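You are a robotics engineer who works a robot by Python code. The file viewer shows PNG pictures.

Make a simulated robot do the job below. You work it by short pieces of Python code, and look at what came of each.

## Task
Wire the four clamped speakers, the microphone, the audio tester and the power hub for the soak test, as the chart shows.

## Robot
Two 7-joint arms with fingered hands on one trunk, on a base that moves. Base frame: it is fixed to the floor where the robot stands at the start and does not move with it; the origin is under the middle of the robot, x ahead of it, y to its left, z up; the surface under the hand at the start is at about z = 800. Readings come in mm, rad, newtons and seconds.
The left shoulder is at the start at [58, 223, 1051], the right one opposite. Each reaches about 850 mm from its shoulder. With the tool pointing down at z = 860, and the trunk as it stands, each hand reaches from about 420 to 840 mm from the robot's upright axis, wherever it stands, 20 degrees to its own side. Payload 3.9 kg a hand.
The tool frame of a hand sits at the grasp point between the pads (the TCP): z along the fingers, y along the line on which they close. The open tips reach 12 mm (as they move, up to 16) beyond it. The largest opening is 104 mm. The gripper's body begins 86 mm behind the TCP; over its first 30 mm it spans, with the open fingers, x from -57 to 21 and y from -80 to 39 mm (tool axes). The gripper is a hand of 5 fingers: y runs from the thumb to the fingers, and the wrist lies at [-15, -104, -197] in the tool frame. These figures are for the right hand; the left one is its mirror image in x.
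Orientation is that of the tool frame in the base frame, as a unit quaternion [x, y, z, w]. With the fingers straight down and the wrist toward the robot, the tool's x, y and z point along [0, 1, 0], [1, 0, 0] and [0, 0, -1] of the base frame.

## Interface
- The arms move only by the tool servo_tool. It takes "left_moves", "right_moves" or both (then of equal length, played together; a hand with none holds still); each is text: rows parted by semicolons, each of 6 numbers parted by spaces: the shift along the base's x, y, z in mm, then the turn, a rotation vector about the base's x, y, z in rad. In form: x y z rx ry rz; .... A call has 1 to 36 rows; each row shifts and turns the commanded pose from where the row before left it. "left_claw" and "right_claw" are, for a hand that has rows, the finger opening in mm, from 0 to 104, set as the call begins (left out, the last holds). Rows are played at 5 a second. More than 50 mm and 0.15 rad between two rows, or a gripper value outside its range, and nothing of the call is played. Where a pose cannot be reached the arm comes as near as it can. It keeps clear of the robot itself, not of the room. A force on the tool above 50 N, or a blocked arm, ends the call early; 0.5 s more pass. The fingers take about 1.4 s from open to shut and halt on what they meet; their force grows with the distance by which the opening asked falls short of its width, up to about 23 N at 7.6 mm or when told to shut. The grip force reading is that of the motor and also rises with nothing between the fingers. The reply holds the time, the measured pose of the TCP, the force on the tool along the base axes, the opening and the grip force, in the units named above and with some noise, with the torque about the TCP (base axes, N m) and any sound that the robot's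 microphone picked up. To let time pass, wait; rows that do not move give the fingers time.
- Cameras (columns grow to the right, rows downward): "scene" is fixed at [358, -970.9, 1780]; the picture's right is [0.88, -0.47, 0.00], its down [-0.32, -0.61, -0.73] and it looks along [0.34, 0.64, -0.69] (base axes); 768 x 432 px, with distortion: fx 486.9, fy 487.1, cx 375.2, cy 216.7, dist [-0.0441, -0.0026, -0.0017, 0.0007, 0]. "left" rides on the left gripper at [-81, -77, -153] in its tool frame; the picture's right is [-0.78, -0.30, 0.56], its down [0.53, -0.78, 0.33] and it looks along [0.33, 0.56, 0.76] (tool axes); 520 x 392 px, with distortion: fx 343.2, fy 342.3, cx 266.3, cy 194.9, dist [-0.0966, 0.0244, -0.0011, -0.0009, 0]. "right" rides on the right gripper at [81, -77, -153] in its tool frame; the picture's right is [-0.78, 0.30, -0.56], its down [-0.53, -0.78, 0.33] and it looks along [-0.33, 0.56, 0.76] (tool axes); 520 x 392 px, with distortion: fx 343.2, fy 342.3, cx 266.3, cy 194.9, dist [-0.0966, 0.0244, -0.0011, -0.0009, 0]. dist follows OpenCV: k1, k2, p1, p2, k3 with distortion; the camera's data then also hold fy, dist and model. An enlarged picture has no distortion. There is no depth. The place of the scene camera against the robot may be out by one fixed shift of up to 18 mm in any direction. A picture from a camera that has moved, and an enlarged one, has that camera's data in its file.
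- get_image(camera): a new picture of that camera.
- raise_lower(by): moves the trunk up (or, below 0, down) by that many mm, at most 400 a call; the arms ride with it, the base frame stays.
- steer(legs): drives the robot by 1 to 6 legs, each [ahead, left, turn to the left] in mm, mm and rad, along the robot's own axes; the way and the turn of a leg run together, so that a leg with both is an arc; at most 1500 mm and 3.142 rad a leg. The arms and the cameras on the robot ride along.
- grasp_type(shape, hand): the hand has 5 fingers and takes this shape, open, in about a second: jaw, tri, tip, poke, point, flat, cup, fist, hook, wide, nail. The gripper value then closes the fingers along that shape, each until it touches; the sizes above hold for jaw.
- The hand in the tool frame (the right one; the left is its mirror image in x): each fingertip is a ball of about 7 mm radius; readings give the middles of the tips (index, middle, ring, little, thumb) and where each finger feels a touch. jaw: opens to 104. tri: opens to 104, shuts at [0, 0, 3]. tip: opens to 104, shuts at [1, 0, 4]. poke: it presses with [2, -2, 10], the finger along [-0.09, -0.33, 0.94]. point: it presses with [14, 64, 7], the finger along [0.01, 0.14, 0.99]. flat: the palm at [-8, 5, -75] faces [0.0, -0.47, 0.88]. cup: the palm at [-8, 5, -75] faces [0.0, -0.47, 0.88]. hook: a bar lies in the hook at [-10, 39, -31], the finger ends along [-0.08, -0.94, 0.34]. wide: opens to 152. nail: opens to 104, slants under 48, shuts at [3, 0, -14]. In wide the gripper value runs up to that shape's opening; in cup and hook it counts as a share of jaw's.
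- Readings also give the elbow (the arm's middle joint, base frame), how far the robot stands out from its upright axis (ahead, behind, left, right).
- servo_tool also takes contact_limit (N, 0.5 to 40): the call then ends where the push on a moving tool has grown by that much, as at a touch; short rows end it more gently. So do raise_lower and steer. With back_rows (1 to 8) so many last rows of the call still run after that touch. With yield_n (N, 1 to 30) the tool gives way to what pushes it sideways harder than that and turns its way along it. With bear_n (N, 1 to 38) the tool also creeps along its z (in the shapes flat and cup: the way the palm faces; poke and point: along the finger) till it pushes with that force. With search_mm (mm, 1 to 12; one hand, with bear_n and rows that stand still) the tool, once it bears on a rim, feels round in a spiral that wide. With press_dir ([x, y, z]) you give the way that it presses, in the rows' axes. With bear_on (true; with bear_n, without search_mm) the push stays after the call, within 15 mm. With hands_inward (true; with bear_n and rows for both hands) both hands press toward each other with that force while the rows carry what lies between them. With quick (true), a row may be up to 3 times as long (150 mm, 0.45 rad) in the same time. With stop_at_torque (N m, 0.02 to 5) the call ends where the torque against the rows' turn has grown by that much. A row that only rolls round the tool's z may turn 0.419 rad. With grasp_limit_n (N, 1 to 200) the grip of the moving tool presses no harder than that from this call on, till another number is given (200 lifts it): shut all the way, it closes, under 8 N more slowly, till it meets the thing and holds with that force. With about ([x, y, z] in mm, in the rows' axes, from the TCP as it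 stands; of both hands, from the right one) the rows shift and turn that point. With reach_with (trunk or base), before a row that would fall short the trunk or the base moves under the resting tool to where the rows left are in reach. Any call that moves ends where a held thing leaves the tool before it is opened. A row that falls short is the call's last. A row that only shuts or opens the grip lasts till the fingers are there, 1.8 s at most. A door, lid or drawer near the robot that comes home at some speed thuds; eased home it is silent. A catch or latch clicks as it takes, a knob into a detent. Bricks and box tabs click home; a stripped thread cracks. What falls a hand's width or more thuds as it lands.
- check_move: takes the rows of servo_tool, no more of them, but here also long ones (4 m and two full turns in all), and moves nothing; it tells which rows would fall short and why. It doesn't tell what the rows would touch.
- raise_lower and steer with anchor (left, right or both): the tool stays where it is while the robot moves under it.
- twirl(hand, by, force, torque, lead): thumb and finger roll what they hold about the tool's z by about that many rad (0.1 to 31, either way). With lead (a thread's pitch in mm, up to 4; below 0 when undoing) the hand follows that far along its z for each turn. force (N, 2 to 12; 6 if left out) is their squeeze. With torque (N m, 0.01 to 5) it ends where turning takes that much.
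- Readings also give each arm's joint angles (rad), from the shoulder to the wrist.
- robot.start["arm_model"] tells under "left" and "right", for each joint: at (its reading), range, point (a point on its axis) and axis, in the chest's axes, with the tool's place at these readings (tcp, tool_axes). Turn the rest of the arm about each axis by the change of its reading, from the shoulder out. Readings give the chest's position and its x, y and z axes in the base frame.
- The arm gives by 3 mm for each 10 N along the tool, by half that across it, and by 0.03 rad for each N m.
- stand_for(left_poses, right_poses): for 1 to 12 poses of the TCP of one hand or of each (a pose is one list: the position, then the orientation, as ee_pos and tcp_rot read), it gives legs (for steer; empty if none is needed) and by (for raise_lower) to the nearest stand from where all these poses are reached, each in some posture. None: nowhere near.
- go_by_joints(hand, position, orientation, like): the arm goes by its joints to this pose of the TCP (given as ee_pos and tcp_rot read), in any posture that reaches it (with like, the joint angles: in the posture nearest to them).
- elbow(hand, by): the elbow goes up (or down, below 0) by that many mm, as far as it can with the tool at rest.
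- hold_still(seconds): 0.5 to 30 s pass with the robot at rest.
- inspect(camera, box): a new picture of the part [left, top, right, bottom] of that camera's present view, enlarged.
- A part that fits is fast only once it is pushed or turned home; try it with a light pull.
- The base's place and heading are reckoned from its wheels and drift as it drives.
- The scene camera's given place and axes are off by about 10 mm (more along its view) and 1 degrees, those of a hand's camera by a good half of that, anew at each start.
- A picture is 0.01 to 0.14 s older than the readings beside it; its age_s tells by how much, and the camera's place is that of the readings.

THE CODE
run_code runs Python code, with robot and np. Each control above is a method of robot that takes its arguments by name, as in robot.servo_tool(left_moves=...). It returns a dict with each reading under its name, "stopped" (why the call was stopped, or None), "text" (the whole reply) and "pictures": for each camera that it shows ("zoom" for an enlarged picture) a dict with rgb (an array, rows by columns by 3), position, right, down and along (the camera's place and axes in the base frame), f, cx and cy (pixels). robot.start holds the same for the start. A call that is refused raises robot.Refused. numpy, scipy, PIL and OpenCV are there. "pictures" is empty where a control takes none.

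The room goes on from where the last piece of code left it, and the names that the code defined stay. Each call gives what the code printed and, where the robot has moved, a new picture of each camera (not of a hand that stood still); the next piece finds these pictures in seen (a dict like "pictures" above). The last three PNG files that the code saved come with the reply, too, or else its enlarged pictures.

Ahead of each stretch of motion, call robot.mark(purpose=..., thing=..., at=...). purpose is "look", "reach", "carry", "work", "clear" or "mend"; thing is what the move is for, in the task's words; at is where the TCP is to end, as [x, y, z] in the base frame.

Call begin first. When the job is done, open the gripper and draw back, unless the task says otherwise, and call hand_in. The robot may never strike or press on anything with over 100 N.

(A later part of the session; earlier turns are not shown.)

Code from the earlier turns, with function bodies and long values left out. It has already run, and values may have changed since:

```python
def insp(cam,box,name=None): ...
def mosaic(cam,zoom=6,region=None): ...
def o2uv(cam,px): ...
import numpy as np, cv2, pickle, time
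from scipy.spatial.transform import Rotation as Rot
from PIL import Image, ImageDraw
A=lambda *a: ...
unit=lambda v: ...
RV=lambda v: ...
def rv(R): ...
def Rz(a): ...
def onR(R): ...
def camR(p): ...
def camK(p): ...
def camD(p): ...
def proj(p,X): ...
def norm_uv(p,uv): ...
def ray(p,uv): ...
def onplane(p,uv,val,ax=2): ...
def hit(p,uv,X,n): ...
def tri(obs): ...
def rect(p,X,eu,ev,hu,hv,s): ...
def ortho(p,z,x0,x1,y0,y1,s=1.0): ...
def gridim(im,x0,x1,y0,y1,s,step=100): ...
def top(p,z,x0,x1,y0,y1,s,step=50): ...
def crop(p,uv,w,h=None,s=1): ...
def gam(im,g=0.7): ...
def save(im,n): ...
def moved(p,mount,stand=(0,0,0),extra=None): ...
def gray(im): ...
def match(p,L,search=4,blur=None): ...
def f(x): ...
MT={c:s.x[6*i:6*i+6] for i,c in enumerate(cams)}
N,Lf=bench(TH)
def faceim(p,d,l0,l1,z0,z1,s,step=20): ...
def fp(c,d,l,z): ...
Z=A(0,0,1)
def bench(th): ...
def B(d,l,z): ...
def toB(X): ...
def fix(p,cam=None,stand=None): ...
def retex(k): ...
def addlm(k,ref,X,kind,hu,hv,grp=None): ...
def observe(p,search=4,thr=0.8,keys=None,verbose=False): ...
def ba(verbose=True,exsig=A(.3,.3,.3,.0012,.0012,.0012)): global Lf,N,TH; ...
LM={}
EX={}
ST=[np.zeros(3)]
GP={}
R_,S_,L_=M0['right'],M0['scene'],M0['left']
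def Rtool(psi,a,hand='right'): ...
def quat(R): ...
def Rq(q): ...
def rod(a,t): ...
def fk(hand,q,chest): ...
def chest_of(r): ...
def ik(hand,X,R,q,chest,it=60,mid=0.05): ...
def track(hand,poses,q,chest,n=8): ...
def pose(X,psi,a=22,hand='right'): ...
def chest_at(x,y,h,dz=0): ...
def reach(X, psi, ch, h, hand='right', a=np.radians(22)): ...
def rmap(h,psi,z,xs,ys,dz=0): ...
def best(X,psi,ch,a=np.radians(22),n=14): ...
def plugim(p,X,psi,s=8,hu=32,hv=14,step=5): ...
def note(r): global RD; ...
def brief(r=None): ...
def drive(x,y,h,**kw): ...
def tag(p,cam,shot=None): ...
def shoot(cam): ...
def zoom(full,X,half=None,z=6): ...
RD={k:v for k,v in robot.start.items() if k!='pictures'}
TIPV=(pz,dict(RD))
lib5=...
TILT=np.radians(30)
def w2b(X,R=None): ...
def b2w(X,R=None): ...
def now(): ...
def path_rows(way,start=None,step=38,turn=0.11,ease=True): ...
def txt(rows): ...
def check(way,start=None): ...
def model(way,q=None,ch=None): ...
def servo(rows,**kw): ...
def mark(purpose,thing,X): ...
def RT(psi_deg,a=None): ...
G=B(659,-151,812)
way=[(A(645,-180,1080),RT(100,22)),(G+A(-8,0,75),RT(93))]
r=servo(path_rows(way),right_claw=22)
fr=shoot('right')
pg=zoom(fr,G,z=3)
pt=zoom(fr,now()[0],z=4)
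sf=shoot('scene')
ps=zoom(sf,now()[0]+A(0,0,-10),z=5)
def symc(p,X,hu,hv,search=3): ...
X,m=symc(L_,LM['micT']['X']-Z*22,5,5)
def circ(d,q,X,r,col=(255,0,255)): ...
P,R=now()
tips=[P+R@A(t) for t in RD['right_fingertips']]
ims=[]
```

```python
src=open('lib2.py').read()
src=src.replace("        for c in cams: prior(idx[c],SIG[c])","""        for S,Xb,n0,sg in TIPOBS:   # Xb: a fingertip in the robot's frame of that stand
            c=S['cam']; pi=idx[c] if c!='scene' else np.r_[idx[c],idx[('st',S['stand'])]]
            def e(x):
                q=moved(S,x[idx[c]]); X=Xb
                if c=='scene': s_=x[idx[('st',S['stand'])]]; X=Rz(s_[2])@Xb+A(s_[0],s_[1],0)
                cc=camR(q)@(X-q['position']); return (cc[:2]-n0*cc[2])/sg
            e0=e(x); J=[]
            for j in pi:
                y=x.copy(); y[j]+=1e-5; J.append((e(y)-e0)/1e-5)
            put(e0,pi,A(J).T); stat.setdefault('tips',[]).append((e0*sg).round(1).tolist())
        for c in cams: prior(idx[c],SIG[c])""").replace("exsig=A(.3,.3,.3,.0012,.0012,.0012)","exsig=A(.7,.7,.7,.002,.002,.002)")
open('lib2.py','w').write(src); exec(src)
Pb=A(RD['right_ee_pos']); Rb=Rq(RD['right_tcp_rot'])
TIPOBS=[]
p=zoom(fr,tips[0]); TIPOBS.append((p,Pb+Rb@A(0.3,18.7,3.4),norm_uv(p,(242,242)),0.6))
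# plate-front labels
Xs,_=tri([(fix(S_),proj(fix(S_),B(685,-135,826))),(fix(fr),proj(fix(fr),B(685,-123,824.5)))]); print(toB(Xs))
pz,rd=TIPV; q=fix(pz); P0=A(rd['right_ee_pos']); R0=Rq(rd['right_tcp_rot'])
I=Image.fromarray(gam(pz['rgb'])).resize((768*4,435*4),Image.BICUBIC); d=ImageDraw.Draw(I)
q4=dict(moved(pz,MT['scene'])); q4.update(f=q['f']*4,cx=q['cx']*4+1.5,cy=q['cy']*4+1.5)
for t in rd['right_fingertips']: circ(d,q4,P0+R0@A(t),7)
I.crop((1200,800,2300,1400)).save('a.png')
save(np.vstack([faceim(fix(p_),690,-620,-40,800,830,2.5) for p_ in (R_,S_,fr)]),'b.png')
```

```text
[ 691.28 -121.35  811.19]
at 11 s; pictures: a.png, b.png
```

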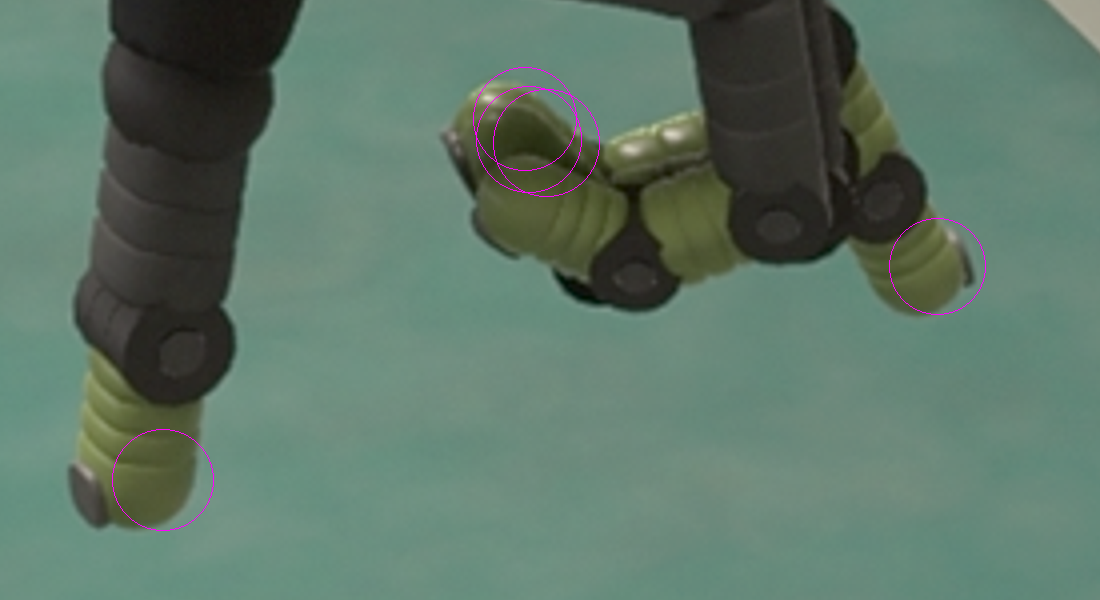

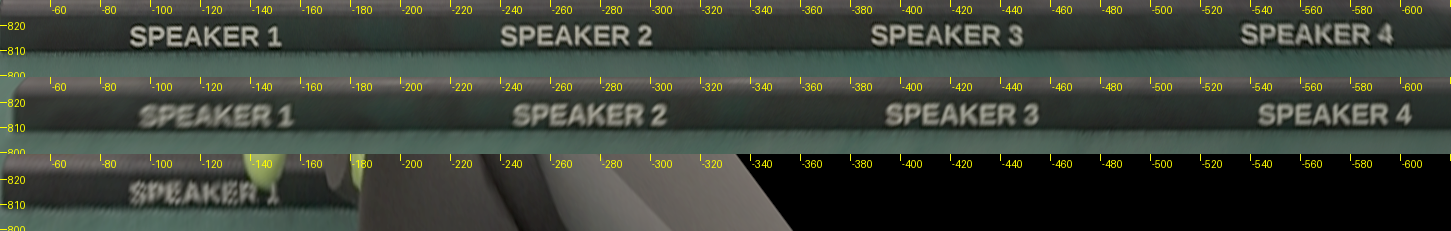

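```python
pz['stand']=0
for uv,t in (((141,476),(0,-58.8,2.6)),((918,268),(1.5,58,3.1))):
    TIPOBS.append((pz,P0+R0@A(t),norm_uv(pz,((uv[0]+1200-1.5)/4,(uv[1]+800-1.5)/4)),0.8))
for i,l in enumerate([-122,-270,-419,-567]):
    for j,o in enumerate((16,-16)): addlm('f%d%d'%(i+1,j),R_,B(690,l+o,815.5),'v',16,6,'plate')
# knobs on the speakers
Xk,_=tri([(fix(R_),A(252,593)*2300/1380),(fix(fr),(224,175.5))]); print(toB(Xk),_)
for i in range(4):
    addlm('k%d'%(i+1),R_,Xk-Lf*149.9*i,'h',7,7,'knob')
FR4=[fr]+[zoom(fr,LM[k]['X'],z=3) for k in ('oA1','sp1','oCH2','oOUT','f10')]
for it in range(2):
    for p in [R_,S_,L_]+FR4: observe(p,6 if it==0 else 3,.8,verbose=(it==1 and p in FR4[:0]))
    st=ba(it==1)
    for k in LM: retex(k)
print(st); print({k:np.round(v*[1,1,1,1e3,1e3,1e3],1) for k,v in EX.items()}, ST)
pg=zoom(fr,B(658,-135,810),z=5)
save(np.vstack([np.hstack([plugim(fix(p_),B(658,-148,810),np.radians(93)) for p_ in pp]) for pp in ((R_,S_),(L_,pg))]),'a.png')
save(np.vstack([faceim(fix(p_),GP['plate'],-300,-20,795,830,5) for p_ in (R_,fr)]),'b.png')
```

```text
[713.48 -96.28 860.87] [0.21, 0.21]
scene [-3.52 19.9  -5.15] [10.  -1.3 -0.5] sd [2.51 1.04 1.92] [0.8 2.4 2.4]
right [-1.89 -2.92  2.49] [ 5.8 -2.7  4.8] sd [0.64 0.62 0.84] [2.  1.8 2.6]
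left [-0.63 -2.06  3.  ] [ -0.6 -10.    3.7] sd [1.85 1.97 1.83] [3.  2.8 2.9]
th 0.0524 {'chart': np.float64(971.5), 'hub': np.float64(872.1), 'lab': np.float64(818.2), 'mic': np.float64(714.1), 's1': np.float64(700.6), 's2': np.float64(700.6), 's3': np.float64(700.6), 's4': np.float64(700.6), 'spin': np.float64(865.1), 'tester': np.float64(872.3), 'hsock': np.float64(871.9), 'knob': np.float64(859.4), 'plate': np.float64(696.2), 'ss1': np.float64(700.5), 'ss2': np.float64(700.5), 'ss3': np.float64(700.5), 'ss4': np.float64(700.5), 'tsock': np.float64(871.9)}
{'right0': (65, 0.27, []), 'scene0': (68, 0.2, []), 'left0': (11, 0.12, []), 'r2': (28, 0.92, []), 'l3': (8, 0.39, []), 'r4': (14, 0.27, ['oD1']), 'tips': [[0.3, -0.7], [-0.5, 0.5], [-0.0, -0.1]]}
{'left0': array([-0.1, -0.1, -0.1,  0.7, -0.6, -0.2]), 'right0': array([-0.1,  0.3, -0.3, -0. ,  1.2, -0.7]), 'l3': array([ 0.1,  0. ,  0.1, -0.8, -0.2,  0.5]), 'r2': array([ 0.5,  0.6,  0.4, -0.3, -1.1,  0.2]), 'r4': array([-0.8, -0. , -0.1, -0.8, -0.9,  0.9])} [array([0., 0., 0.]), array([-4.92, -0.82,  0.01])]
at 11 s; pictures: a.png, b.png
```

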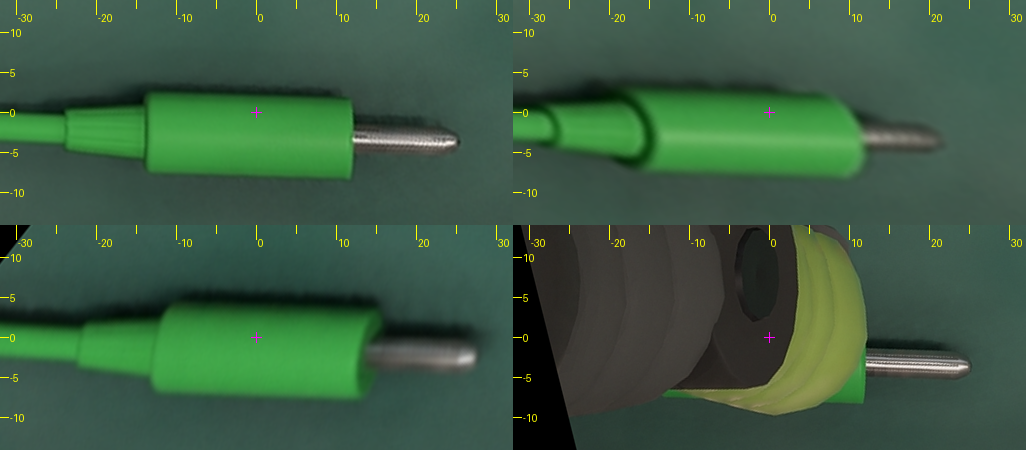

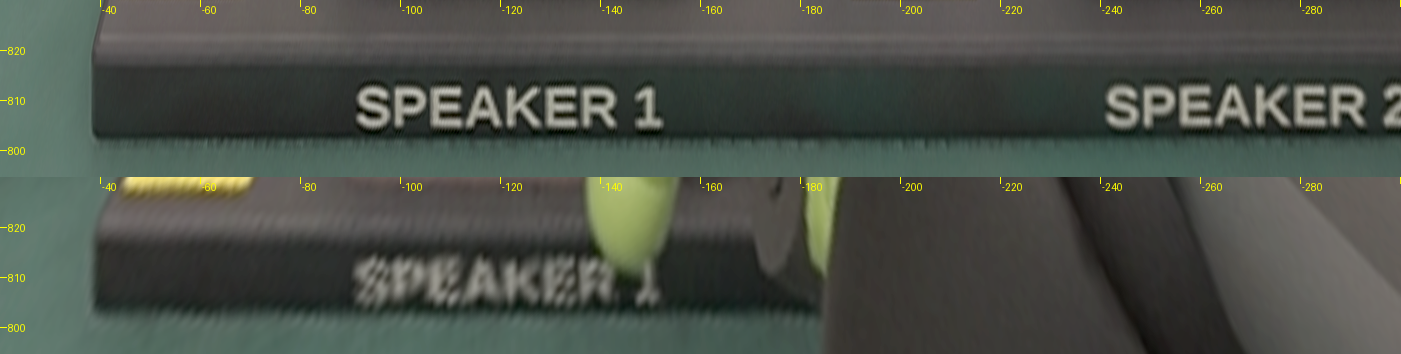

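```python
def plug_uv(p,X,psi,u,v):
    e=A(np.cos(psi),np.sin(psi),0); q=fix(p); return (q,proj(q,A(X)+e*u-np.cross(e,Z)*v))
Xc=B(658,-148,810); ps=np.radians(93)
T_,err=tri([plug_uv(R_,Xc,ps,25.3,-3.6),plug_uv(S_,Xc,ps,21.5,-3.6),plug_uv(pg,Xc,ps,25,-3.6)]); print(toB(T_),err)
psi=91.7; e=A(np.cos(np.radians(psi)),np.sin(np.radians(psi)),0)
ZT=802.0
Cg=T_-e*(14+14.5); R=RT(psi); G=A(Cg[0],Cg[1],ZT+7)-R@A(0,0,3.6); print(G)
mark('reach','green lead, left plug',G)
r=servo(path_rows([(G+A(0,0,9),R)],step=25))
r=servo(path_rows([(G-A(0,0,4),R)],start=(G+A(0,0,9),R),step=2.5,ease=False),contact_limit=3)
print(now()[0],r['right_fingertips'])
fr=shoot('right'); pt=zoom(fr,now()[0],z=4); save(pt['rgb'],'a.png')
```

```text
[ 663.19 -122.32  805.39] [0.21, 0.17, 0.12]
[ 669.58 -117.7   812.12]
t 11.7 stop None | tcp [672.8, -124.9, 823.3] F [-0.1, -0.4, 0.9] T [-0.03, -0.03, -0.02] w 21.5 gf 0.1 q [ 1.16  0.54 -1.62  1.43 -2.72  0.83 -1.1 ]
t 13.5 stop stopped in row 6 (right hand): the force on the tool changed by as much as was asked; the commanded pose now lies on the row's line, as far along as the tool got | tcp [673.5, -125.4, 811.7] F [-0.7, 0.3, 0.3] T [-0.01, 0.02, 0.01] w 21.8 gf 0.0 q [ 1.14  0.53 -1.62  1.4  -2.74  0.82 -1.1 ]
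    right_touch: [-, -, -, -, [-5.5, -20.8, 12.8]]
[ 669.97 -118.51  811.7 ] [[-0.2, 18.9, 3.6], [-9.1, -3.9, -47.3], [-24.8, -7.4, -54.4], [-36.2, -8.1, -62.0], [0.5, -18.7, 3.2]]
at 14 s; pictures: scene, right, a.png
```

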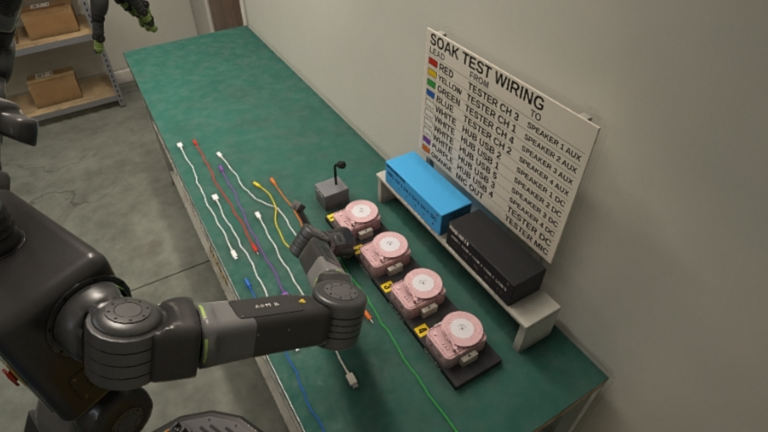

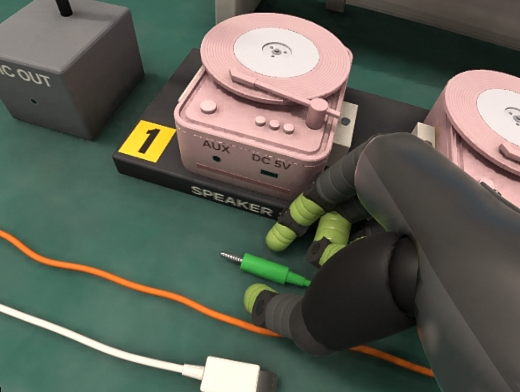

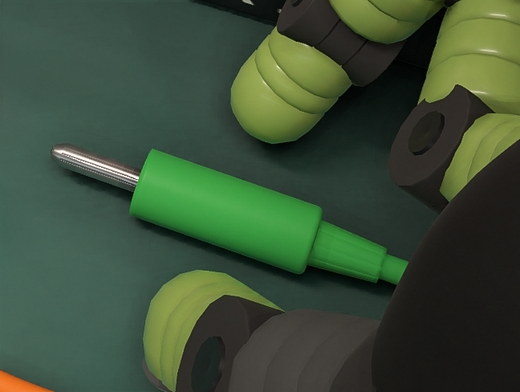

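```python
FRG=[fr]
r=servo([[0,0,-0.8,0,0,0]],right_claw=0); print(r['right_fingertips'])
fr=shoot('right'); pt=zoom(fr,now()[0],z=4); save(pt['rgb'],'a.png')
```

```text
t 14.9 stop None | tcp [673.6, -125.6, 811.9] F [-0.2, 0.4, 3.4] T [-0.03, 0.03, 0.01] w 0.1 gf 4.6 q [ 1.14  0.53 -1.62  1.4  -2.74  0.81 -1.1 ]
    right_touch: [[-0.2, 2.8, 6.3], -, -, -, [-1.0, -5.8, 7.2]]
[[0.4, 7.2, 4.2], [-9.9, -3.6, -50.3], [-25.6, -7.3, -57.1], [-37.2, -8.1, -63.8], [1.1, -10.9, 3.5]]
at 15 s; pictures: scene, right, a.png
```

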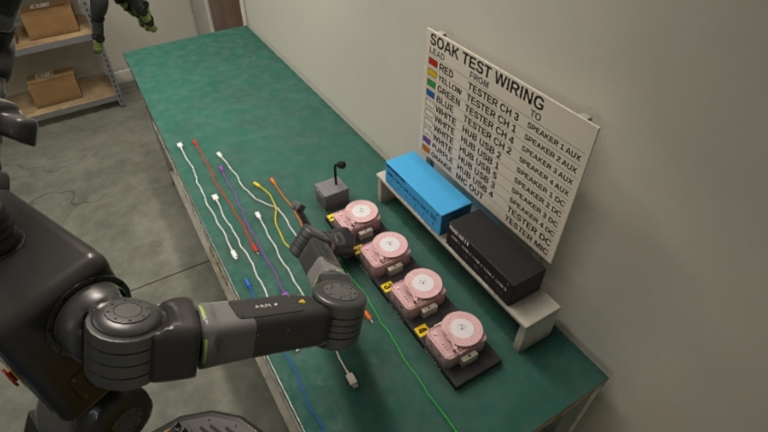

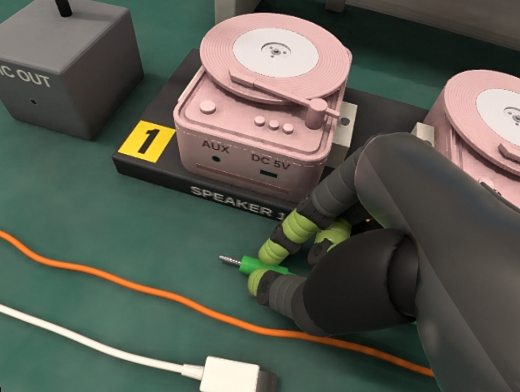

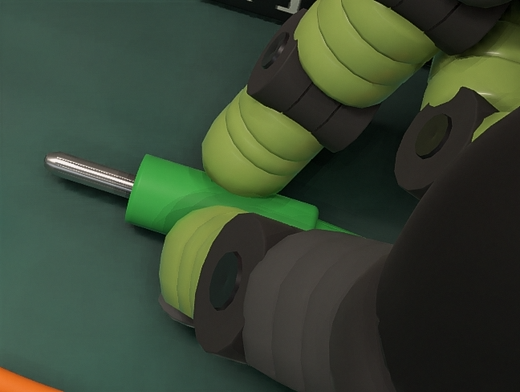

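```python
r=note(robot.hold_still(seconds=0.5)); print(r['text'])
save(np.zeros((8,8,3),np.uint8),'a.png')
```

```text
time_s: 15.4
left_ee_pos: [348.2, 26.3, 1403.9]
left_tcp_rot: [0.509, 0.861, 0.001, 0.002]
left_force: [-0.4, -0.2, 0.4]
left_mean force: [0.06, 0.16, -0.23]
left_wrist_torque: [0.05, 0.03, 0.0]
left_gripper_width: 103.6
left_finger_force: 0.0
left_shape: jaw
left_fingertips: [[-6.6, 58.5, 2.5], [11.8, 59.0, 4.1], [27.5, 60.7, 0.5], [42.9, 57.6, -18.8], [0.1, -58.8, 2.5]]
left_joint angles: [2.279, 0.646, -1.157, 1.543, 1.595, -2.009, 0.909]
left_elbow: [91.5, 134.6, 1387.7]
right_ee_pos: [674.1, -125.9, 813.3]
right_tcp_rot: [0.674, 0.692, 0.18, -0.186]
right_force: [-0.6, -0.1, 4.7]
right_mean force: [-0.91, -0.22, 3.76]
right_wrist_torque: [0.0, 0.02, 0.01]
right_gripper_width: 0.1
right_finger_force: 5.1
right_shape: tip
right_fingertips: [[0.9, 7.6, 4.8], [-9.9, -3.6, -50.3], [-25.5, -6.5, -58.4], [-37.2, -8.1, -63.8], [0.9, -10.2, 3.6]]
right_touch: [[0.0, 2.7, 7.7], -, -, -, [-0.4, -5.1, 5.4]]
right_joint angles: [1.143, 0.532, -1.623, 1.401, -2.737, 0.815, -1.096]
right_elbow: [515.7, -519.8, 1083.5]
trunk travel left (down, up): [-324.0, 68.0]
robot x, y, heading: [91.9, -324.2, 0.503]
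stands out: [635.0, 353.0, 484.0, 441.0]
chest position: [70.6, -337.5, 1209.4]
chest axes: [[0.8766, 0.4809, -0.0189], [-0.481, 0.8767, -0.0003], [0.0164, 0.0094, 0.9998]]
at 15 s; pictures: scene, a.png
```

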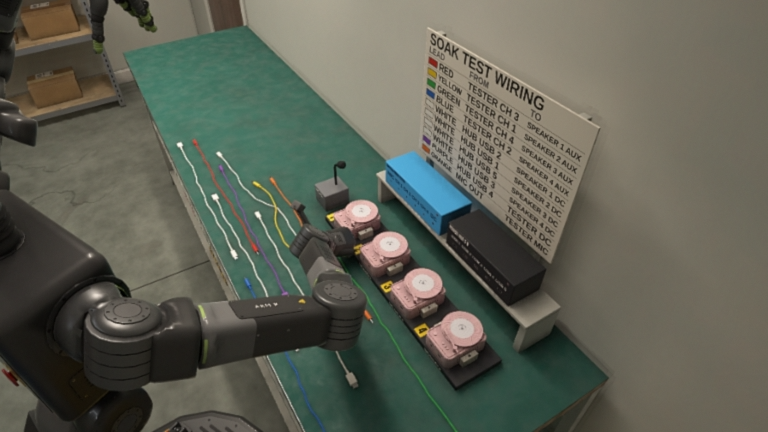

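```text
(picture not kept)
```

```python
mark('mend','green lead, left plug',G+A(0,0,80))
P,R=now()
r=servo(np.vstack([np.zeros((1,6)),path_rows([(P+A(-2,0,25),R),(P+A(-12,0,80),RT(psi,14))],step=25)]),right_claw=22)
r=note(robot.grasp_type(shape='nail',hand='right')); print(r['right_fingertips'])
mark('reach','green lead, left plug',G+A(0,0,-12))
r=servo(np.vstack([np.zeros((2,6)),path_rows([(P+A(-3,0,45),RT(psi,14)),(P+A(0,0,12),RT(psi,14))],step=12)]),right_claw=21); print(r['right_fingertips'])
fr=shoot('right'); pt=zoom(fr,now()[0]+A(0,0,5),z=3); sf=shoot('scene'); ps=zoom(sf,now()[0]+A(0,0,10)); save(pt['rgb'],'a.png'); save(gam(ps['rgb']),'b.png')
```

```text
t 18.8 stop None | tcp [660.1, -125.1, 891.7] F [-0.3, -0.1, -0.1] T [0.01, 0.0, -0.02] w 20.8 gf 0.0 q [ 1.37  0.46 -1.65  1.5  -2.45  1.22 -1.31]
[[0.4, 57.8, 2.6], [-9.5, -3.9, -47.2], [-25.1, -5.7, -56.3], [-36.9, -8.2, -61.9], [-0.4, -57.4, 1.8]]
t 23.4 stop None | tcp [670.9, -124.3, 835.4] F [-10.8, -5.7, 15.8] T [0.1, -0.96, -0.21] w 19.1 gf 0.1 q [ 1.27  0.42 -1.69  1.36 -2.56  1.09 -1.27]
    right_touch: [[1.7, 42.5, -23.1], -, -, -, -]
[[2.9, 14.7, -15.7], [-9.5, -3.9, -47.2], [-25.2, -7.5, -54.7], [-37.6, -8.4, -60.5], [2.2, -17.7, -15.2]]
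at 23 s; pictures: scene, right, left, a.png, b.png
```

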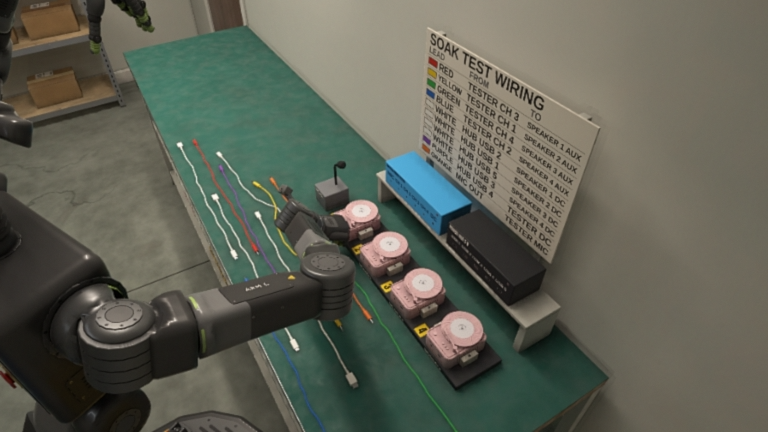

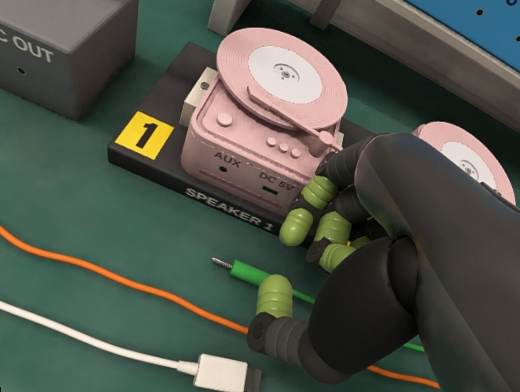

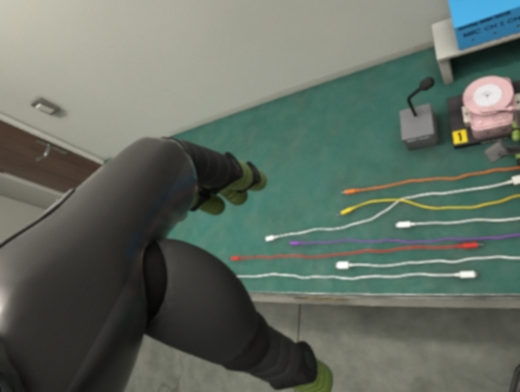

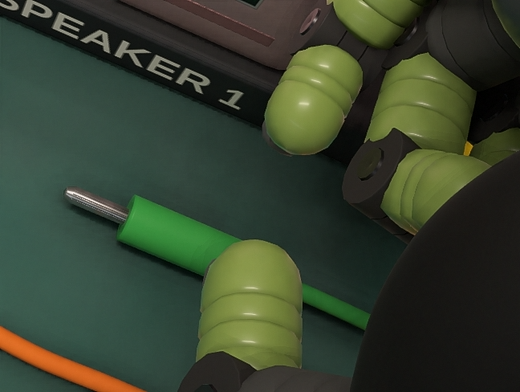

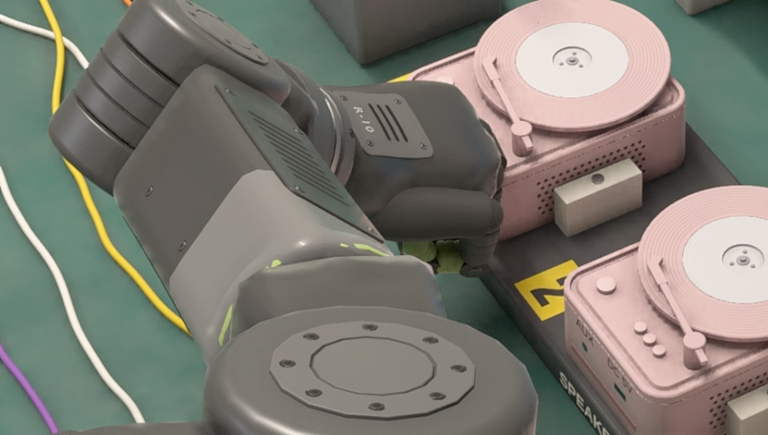

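```python
mark('mend','green lead, left plug',G)
P1,R1=now(); R=RT(psi)
Pc=P+A(0,0,12)   # commanded pose
r=servo(path_rows([(Pc+A(-4,0,25),RT(psi,14)),(A(P[0]-12,P[1],888),RT(psi,24))],start=(Pc,RT(psi,14)),step=25))
r=note(robot.grasp_type(shape='tip',hand='right'))
Gt=A(G[0]-1.5,G[1]-0.5,812)
r=servo(np.vstack([np.zeros((4,6)),path_rows([(Gt+A(-2,0,40),R),(Gt+A(0,0,6),R)],step=16)]),right_claw=20)
r=servo(path_rows([(Gt-A(0,0,5),R)],start=(Gt+A(0,0,6),R),step=2,ease=False),contact_limit=6)
print(now()[0],r['right_fingertips'])
fr=shoot('right'); pt=zoom(fr,now()[0],z=4); save(pt['rgb'],'a.png')
```

```text
t 25.4 stop None | tcp [661.8, -125.4, 887.2] F [0.5, 0.0, 0.0] T [-0.03, 0.02, 0.01] w 21.2 gf 0.1 q [ 1.3   0.55 -1.62  1.56 -2.56  1.06 -1.2 ]
t 30.6 stop None | tcp [671.7, -124.6, 817.2] F [0.3, 0.0, 0.6] T [0.01, -0.01, -0.01] w 21.4 gf 0.0 q [ 1.14  0.54 -1.61  1.42 -2.74  0.83 -1.1 ]
t 32.4 stop stopped in row 6 (right hand): the force on the tool changed by as much as was asked; the commanded pose now lies on the row's line, as far along as the tool got | tcp [672.5, -124.5, 812.3] F [0.2, -0.2, 2.4] T [0.03, 0.02, -0.01] w 21.4 gf 0.0 q [ 1.13  0.53 -1.61  1.41 -2.75  0.83 -1.09]
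    right_touch: [-, -, -, -, [-6.0, -19.9, 11.4]]
[ 668.96 -117.62  812.3 ] [[0.4, 16.9, 4.3], [-10.1, -2.8, -47.8], [-25.2, -7.5, -54.7], [-36.1, -7.5, -61.2], [0.1, -17.9, 3.0]]
at 32 s; pictures: scene, right, left, a.png
```

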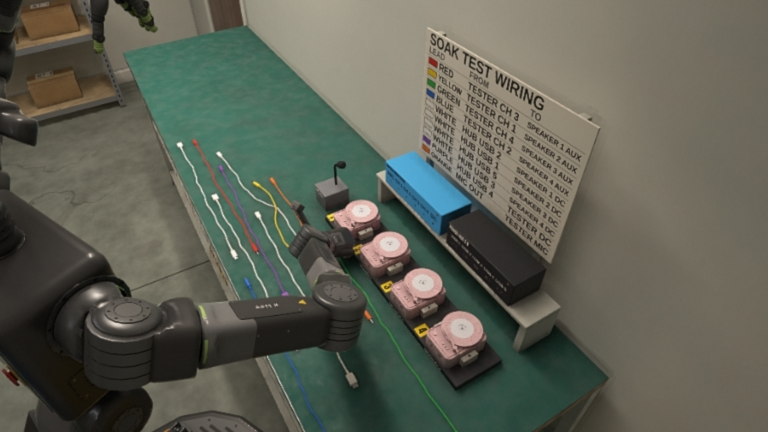

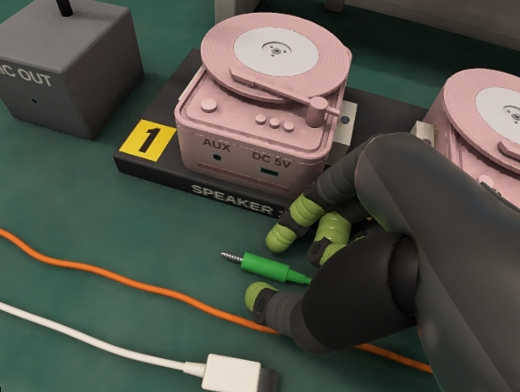

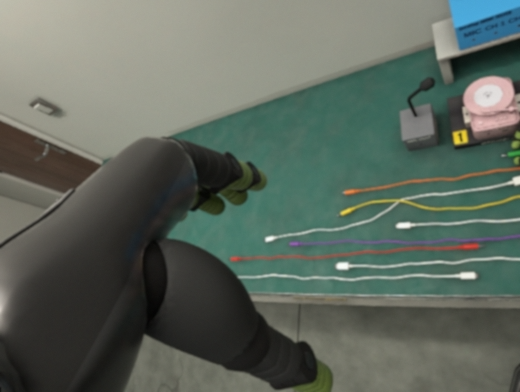

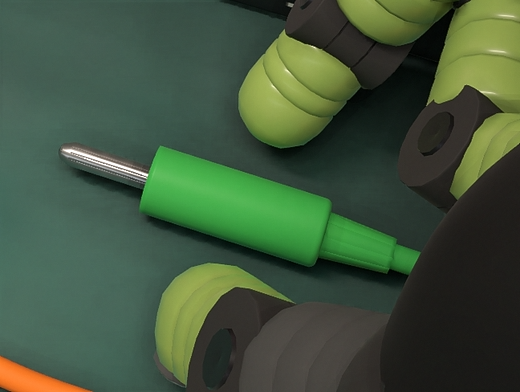

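```python
r=servo([[0,0,-1.5,0,0,0]],right_claw=0); print(r['right_fingertips'])
r=servo([[0,0,3,0,0,0],[0,0,6,0,0,0],[-2,0,8,0,0,0]]); print(r['right_fingertips'])
fr=shoot('right'); pt=zoom(fr,now()[0],z=4); save(pt['rgb'],'a.png')
```

```text
t 33.0 stop None | tcp [670.6, -123.4, 812.9] F [-1.8, 0.1, 2.8] T [-0.02, 0.0, -0.01] w 11.3 gf 0.1 q [ 1.13  0.53 -1.61  1.41 -2.75  0.83 -1.09]
    right_touch: [-, -, -, -, [-4.7, -14.8, 12.5]]
[[1.0, 13.7, 4.0], [-10.1, -2.8, -47.8], [-25.2, -7.5, -54.7], [-36.1, -7.5, -61.2], [1.6, -13.0, 3.3]]
t 34.2 stop None | tcp [670.2, -125.2, 828.0] F [-0.4, 1.0, 0.6] T [0.0, 0.0, -0.04] w 0.0 gf 9.0 q [ 1.16  0.55 -1.61  1.45 -2.73  0.86 -1.1 ]
[[2.6, 3.2, 3.9], [-8.9, -4.0, -54.0], [-24.8, -6.4, -61.4], [-35.7, -7.4, -65.5], [-0.1, -4.0, 3.4]]
at 34 s; pictures: scene, right, a.png
```

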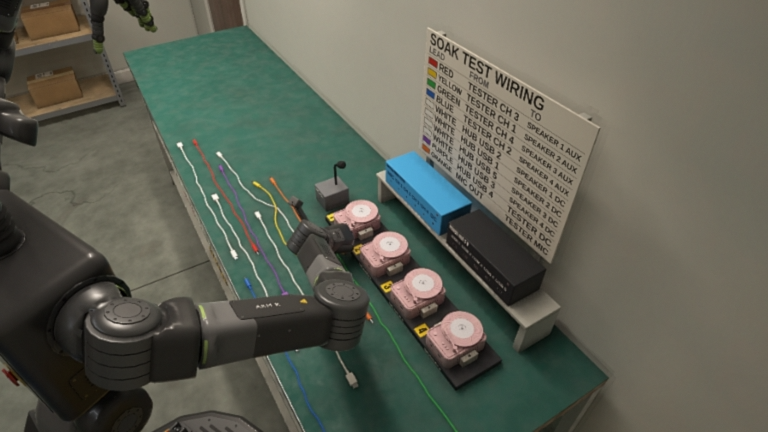

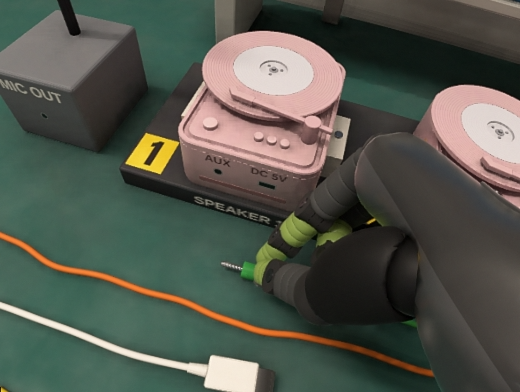

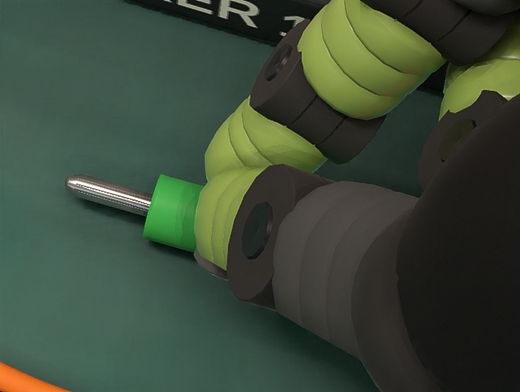

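```python
r=servo(np.array([[0,0,0,0,0,0],[0,0,0,0,0,0],[1.5,0,-5,0,0,0],[0.5,0,-5,0,0,0],[0,0,-4,0,0,0],[0,0,-2,0,0,0],[0,0,-1,0,0,0]]),right_claw=18); print(r['right_fingertips'],now()[0])
r=servo([[0,0,0,0,0,0]],right_claw=0); print(r['right_fingertips'])
fr=shoot('right'); pt=zoom(fr,now()[0],z=4); save(pt['rgb'],'a.png')
```

```text
t 36.7 stop None | tcp [672.3, -124.6, 812.7] F [0.3, -0.6, 3.3] T [-0.01, 0.07, 0.04] w 17.2 gf 0.0 q [ 1.13  0.53 -1.61  1.4  -2.75  0.82 -1.1 ]
    right_touch: [-, -, -, -, [-6.3, -18.7, 11.0]]
[[0.8, 15.9, 4.4], [-9.4, -3.8, -47.5], [-25.0, -7.1, -54.7], [-36.3, -8.5, -61.6], [-0.1, -17.6, 2.7]] [ 668.76 -117.72  812.7 ]
t 38.0 stop None | tcp [672.7, -124.6, 813.2] F [-0.8, 0.1, 3.8] T [0.02, 0.01, 0.01] w 0.0 gf 4.9 q [ 1.13  0.53 -1.61  1.4  -2.75  0.82 -1.1 ]
    left_mean force: [-0.12, -0.03, -0.35] | right_mean force: [-0.67, -0.41, 3.72] | right_touch: [[-0.3, 2.6, 5.9], -, -, -, [0.3, -5.5, 5.7]]
[[0.8, 6.5, 4.5], [-8.1, -3.5, -49.8], [-24.9, -6.4, -58.0], [-37.2, -8.3, -64.4], [1.4, -9.7, 3.2]]
at 38 s; pictures: scene, right, a.png
```

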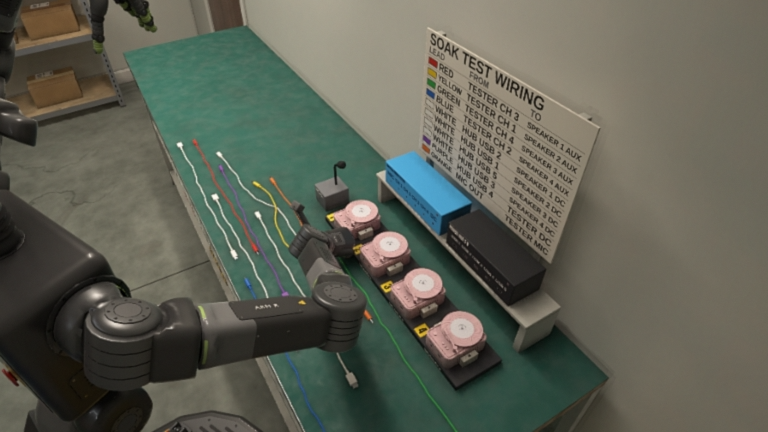

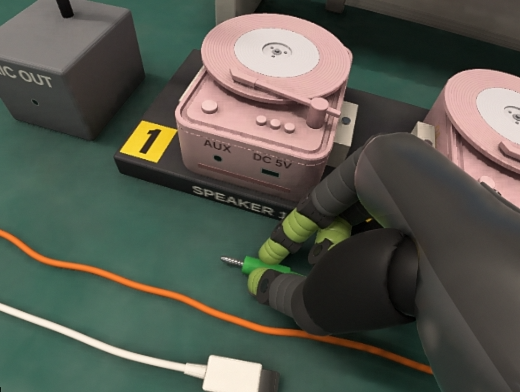

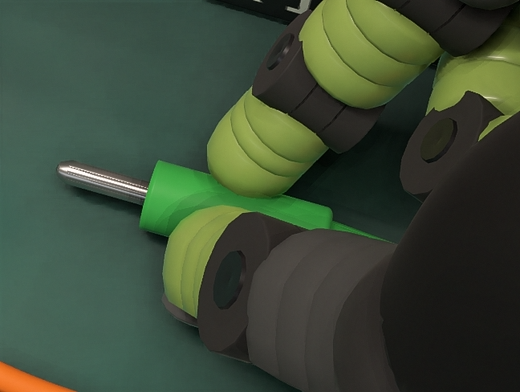

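```python
r=servo([[0,0,2,0,0,0],[0,0,3,0,0,0],[-1,0,5,0,0,0],[-2,0,6,0,0,0]]); print(r['right_fingertips'])
fr=shoot('right'); pt=zoom(fr,now()[0],z=4); save(pt['rgb'],'a.png')
```

```text
t 39.3 stop None | tcp [669.6, -126.8, 826.2] F [-0.2, 0.4, 0.0] T [0.02, 0.0, 0.03] w 0.0 gf 10.0 q [ 1.15  0.55 -1.6   1.45 -2.73  0.86 -1.1 ]
[[2.0, 3.0, 2.6], [-9.3, -4.3, -52.3], [-24.8, -4.8, -60.1], [-36.1, -7.7, -66.2], [-0.2, -4.1, 2.4]]
at 39 s; pictures: scene, right, a.png
```

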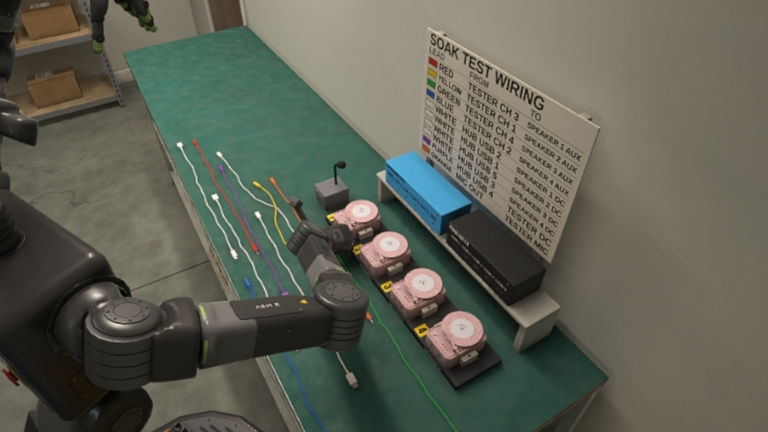

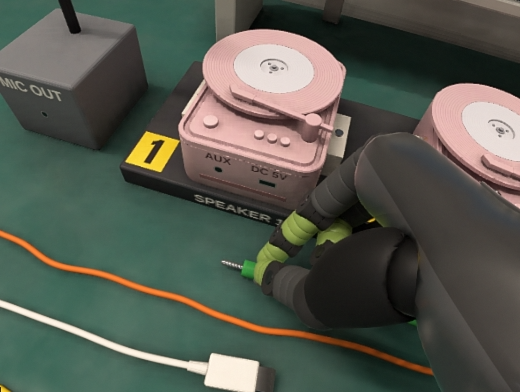

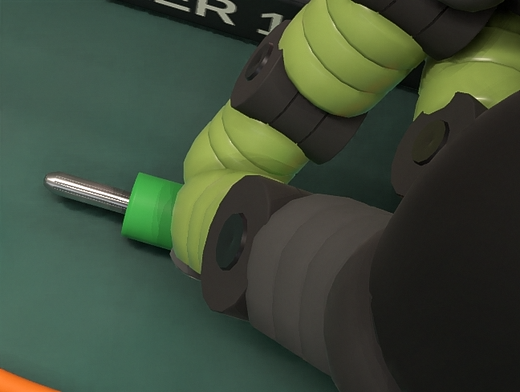

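```python
def toolcam(p):
    q=fix(p); P,R=now(); d=dict(q); d.update(position=R.T@(q['position']-P),right=R.T@q['right'],down=R.T@q['down'],along=R.T@q['along']); return d
tc=toolcam(fr); print(tc['position'])
for nm,t in (('idx',(2.9,14.7,-15.7)),('th',(2.2,-17.7,-15.2))): print(nm,proj(tc,A(t)))
for nm,uv,x in [('th IP cap',(258,343),10),('idx DIP cap',(302,200),10),('idx PIP cap',(327,170),12),('mid DIP cap',(320,252),-2),('th tip',(275,291),2.2),('idx tip',(293,234),2.9)]:
    print(nm,onplane(tc,uv,x,0).round(1))
print('tip shape: th IP',onplane(tc,(257,313),9,0),'idx DIP',onplane(tc,(288,217),9,0))
top(fix(S_),802,520,760,-640,120,1.9).save('a.png')
```

```text
[  84.68  -74.57 -149.46]
idx [297.37 232.94]
th [280.92 290.84]
th IP cap [ 10.  -45.7 -22.5]
idx DIP cap [ 10.   29.1 -22.5]
idx PIP cap [ 12.   39.1 -40.9]
mid DIP cap [ -2.    1.8 -32.1]
th tip [  2.2 -17.1 -10. ]
idx tip [  2.9  15.2 -11.7]
tip shape: th IP [  9.   -31.46 -11.99] idx DIP [  9.    22.53 -11.86]
at 39 s; pictures: a.png
```

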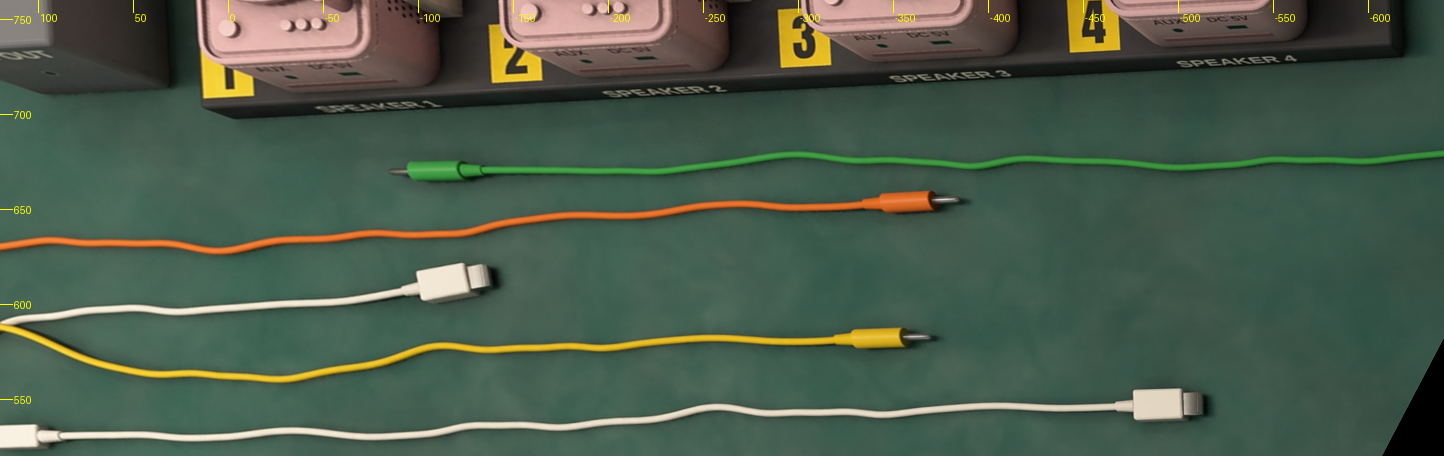

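```python
R=RT(psi); P,_=now(); print(toB(P),toB(G))
mark('mend','green lead, left plug',B(624,-158,814))
r=servo(np.vstack([np.zeros((2,6)),path_rows([(B(661,-157,821),R),(B(661.5,-158,813.3),R)],step=4)]),right_claw=24)
r=servo(path_rows([(B(624,-158,813.3),R)],step=7),right_claw=40); print(r['right_fingertips'])
fr=shoot('right'); top(fix(fr),805,540,720,-200,0,4).save('a.png')
```

```text
[ 658.89 -154.67  826.2 ] [ 662.5  -152.61  812.12]
t 41.5 stop None | tcp [672.8, -129.1, 815.3] F [0.7, 0.2, 0.1] T [0.01, -0.01, -0.01] w 26.2 gf 0.0 q [ 1.13  0.55 -1.61  1.42 -2.74  0.82 -1.1 ]
t 43.2 stop None | tcp [634.1, -129.6, 812.9] F [1.6, -0.6, 2.0] T [0.03, 0.07, -0.02] w 39.2 gf 0.1 q [ 1.09  0.56 -1.6   1.56 -2.84  0.94 -1.01]
    right_touch: [-, -, -, -, [-4.7, -29.0, 11.8]]
[[-0.4, 26.5, 3.5], [-8.4, -3.7, -48.1], [-25.3, -6.9, -55.4], [-35.9, -8.2, -61.7], [1.6, -26.6, 2.7]]
at 43 s; pictures: scene, right, a.png
```

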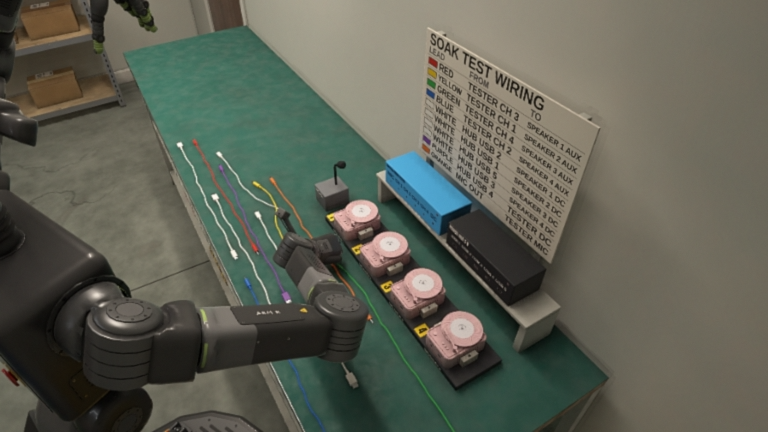

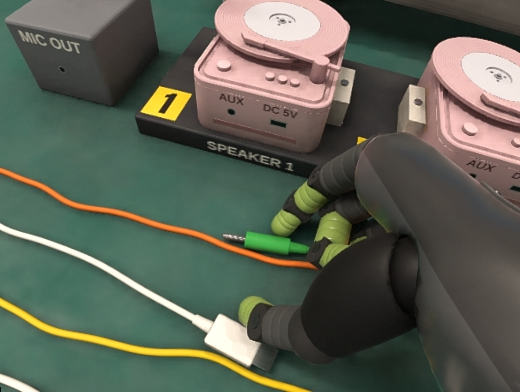

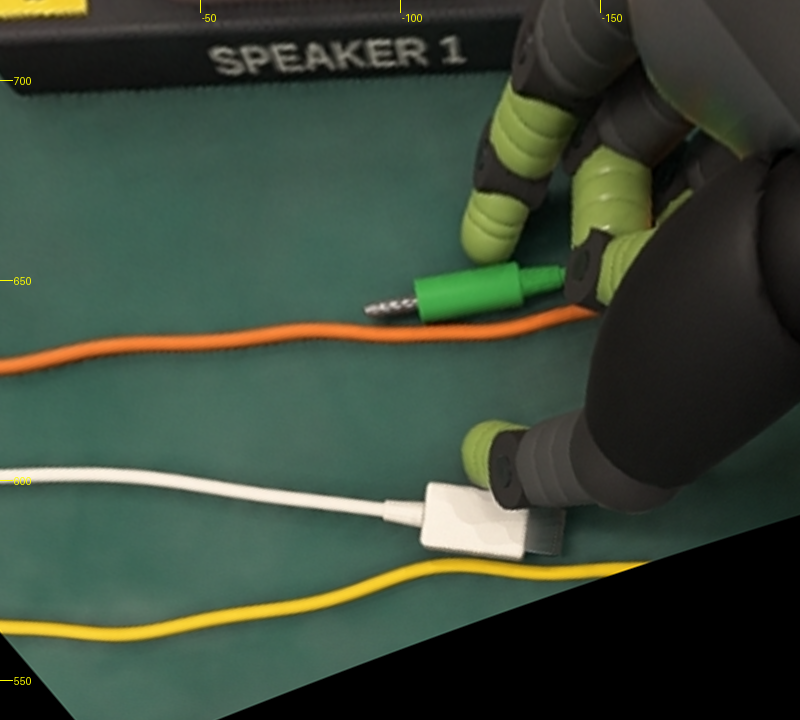

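```python
FRG.append(fr)
TILT=np.radians(15); ZT=799.8
PIN=A(2.5,-1.0,-15)      # middle between the nail tips, tool frame
def ez(psi): return A(np.cos(np.radians(psi)),np.sin(np.radians(psi)),0)
psi=100; Cg=A(647.2,-116.8,0)-ez(psi)*2; R=RT(psi)
def over(C,R,h): return A(C[0],C[1],ZT+8+h)-R@PIN     # TCP with the tips' undersides h above the table
Gn=over(Cg,R,0); print(Gn)
print(check([(B(620,-156,832),RT(96,20)),(Gn+A(0,0,20),R),(Gn-A(0,0,3),R)]))
mark('reach','green lead, left plug',Gn)
r=servo(path_rows([(B(618,-156,832),RT(96,20))],step=12))
r=note(robot.grasp_type(shape='nail',hand='right'))
r=servo(np.vstack([np.zeros((5,6)),path_rows([(Gn+A(-3,0,25),R),(Gn+A(0,0,7),R)],step=10)]),right_claw=20); print(r['right_fingertips'])
fr=shoot('right'); pt=zoom(fr,Cg+A(0,0,808),z=3); save(pt['rgb'],'a.png')
```

```text
[ 648.28 -117.15  792.66]
every row is in reach
right fingertips at the last pose, as now bent (base frame): [[678.0, -120.0, 785.0], [651.0, -147.0, 833.0], [650.0, -164.0, 835.0], [652.0, -177.0, 839.0], [624.0, -128.0, 786.0]]
t 44.7 stop None | tcp [628.0, -130.7, 832.0] F [0.6, -0.6, -0.3] T [0.0, 0.0, 0.04] w 41.1 gf 0.1 q [ 1.21  0.53 -1.65  1.57 -2.65  1.05 -1.22]
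t 49.8 stop None | tcp [652.7, -124.8, 799.8] F [-0.1, 0.1, 0.2] T [-0.05, 0.0, 0.02] w 19.8 gf 0.0 q [ 1.21  0.45 -1.69  1.37 -2.59  0.96 -1.37]
[[3.2, 17.1, -14.2], [-8.3, -4.4, -46.3], [-25.3, -6.9, -55.4], [-35.9, -8.2, -61.7], [1.8, -17.6, -15.1]]
at 50 s; pictures: scene, right, a.png
```

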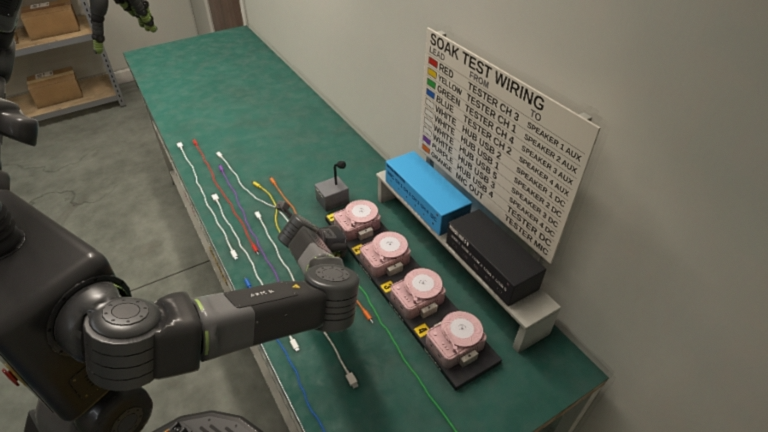

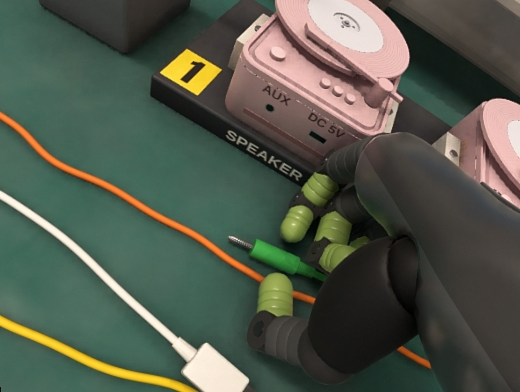

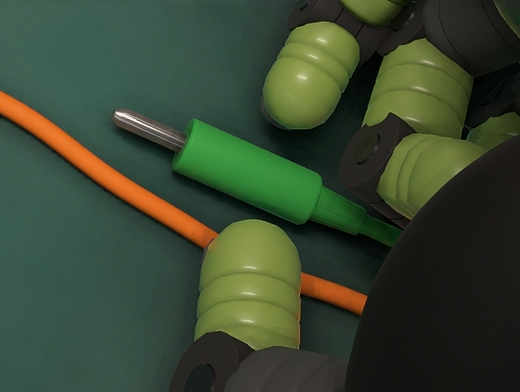

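```python
r=servo(np.zeros((4,6)),bear_n=3,press_dir=[0,0,-1]); print(r['right_fingertips'],now()[0])
f1=shoot('right'); p1=zoom(f1,Cg+A(0,0,808),z=4)
save(p1['rgb'],'a.png')
```

```text
t 51.0 stop None | tcp [652.1, -125.3, 795.4] F [-1.4, -0.4, 1.9] T [0.0, 0.02, -0.02] w 19.9 gf 0.2 q [ 1.2   0.44 -1.69  1.36 -2.6   0.95 -1.36]
    left_mean force: [-0.01, -0.1, -0.15] | right_mean force: [-0.07, 0.0, 0.28]
[[3.2, 17.1, -14.2], [-8.3, -4.4, -46.3], [-25.3, -6.9, -55.4], [-35.9, -8.2, -61.7], [1.8, -17.6, -15.1]] [ 648.57 -118.65  795.4 ]
at 51 s; pictures: scene, right, a.png
```

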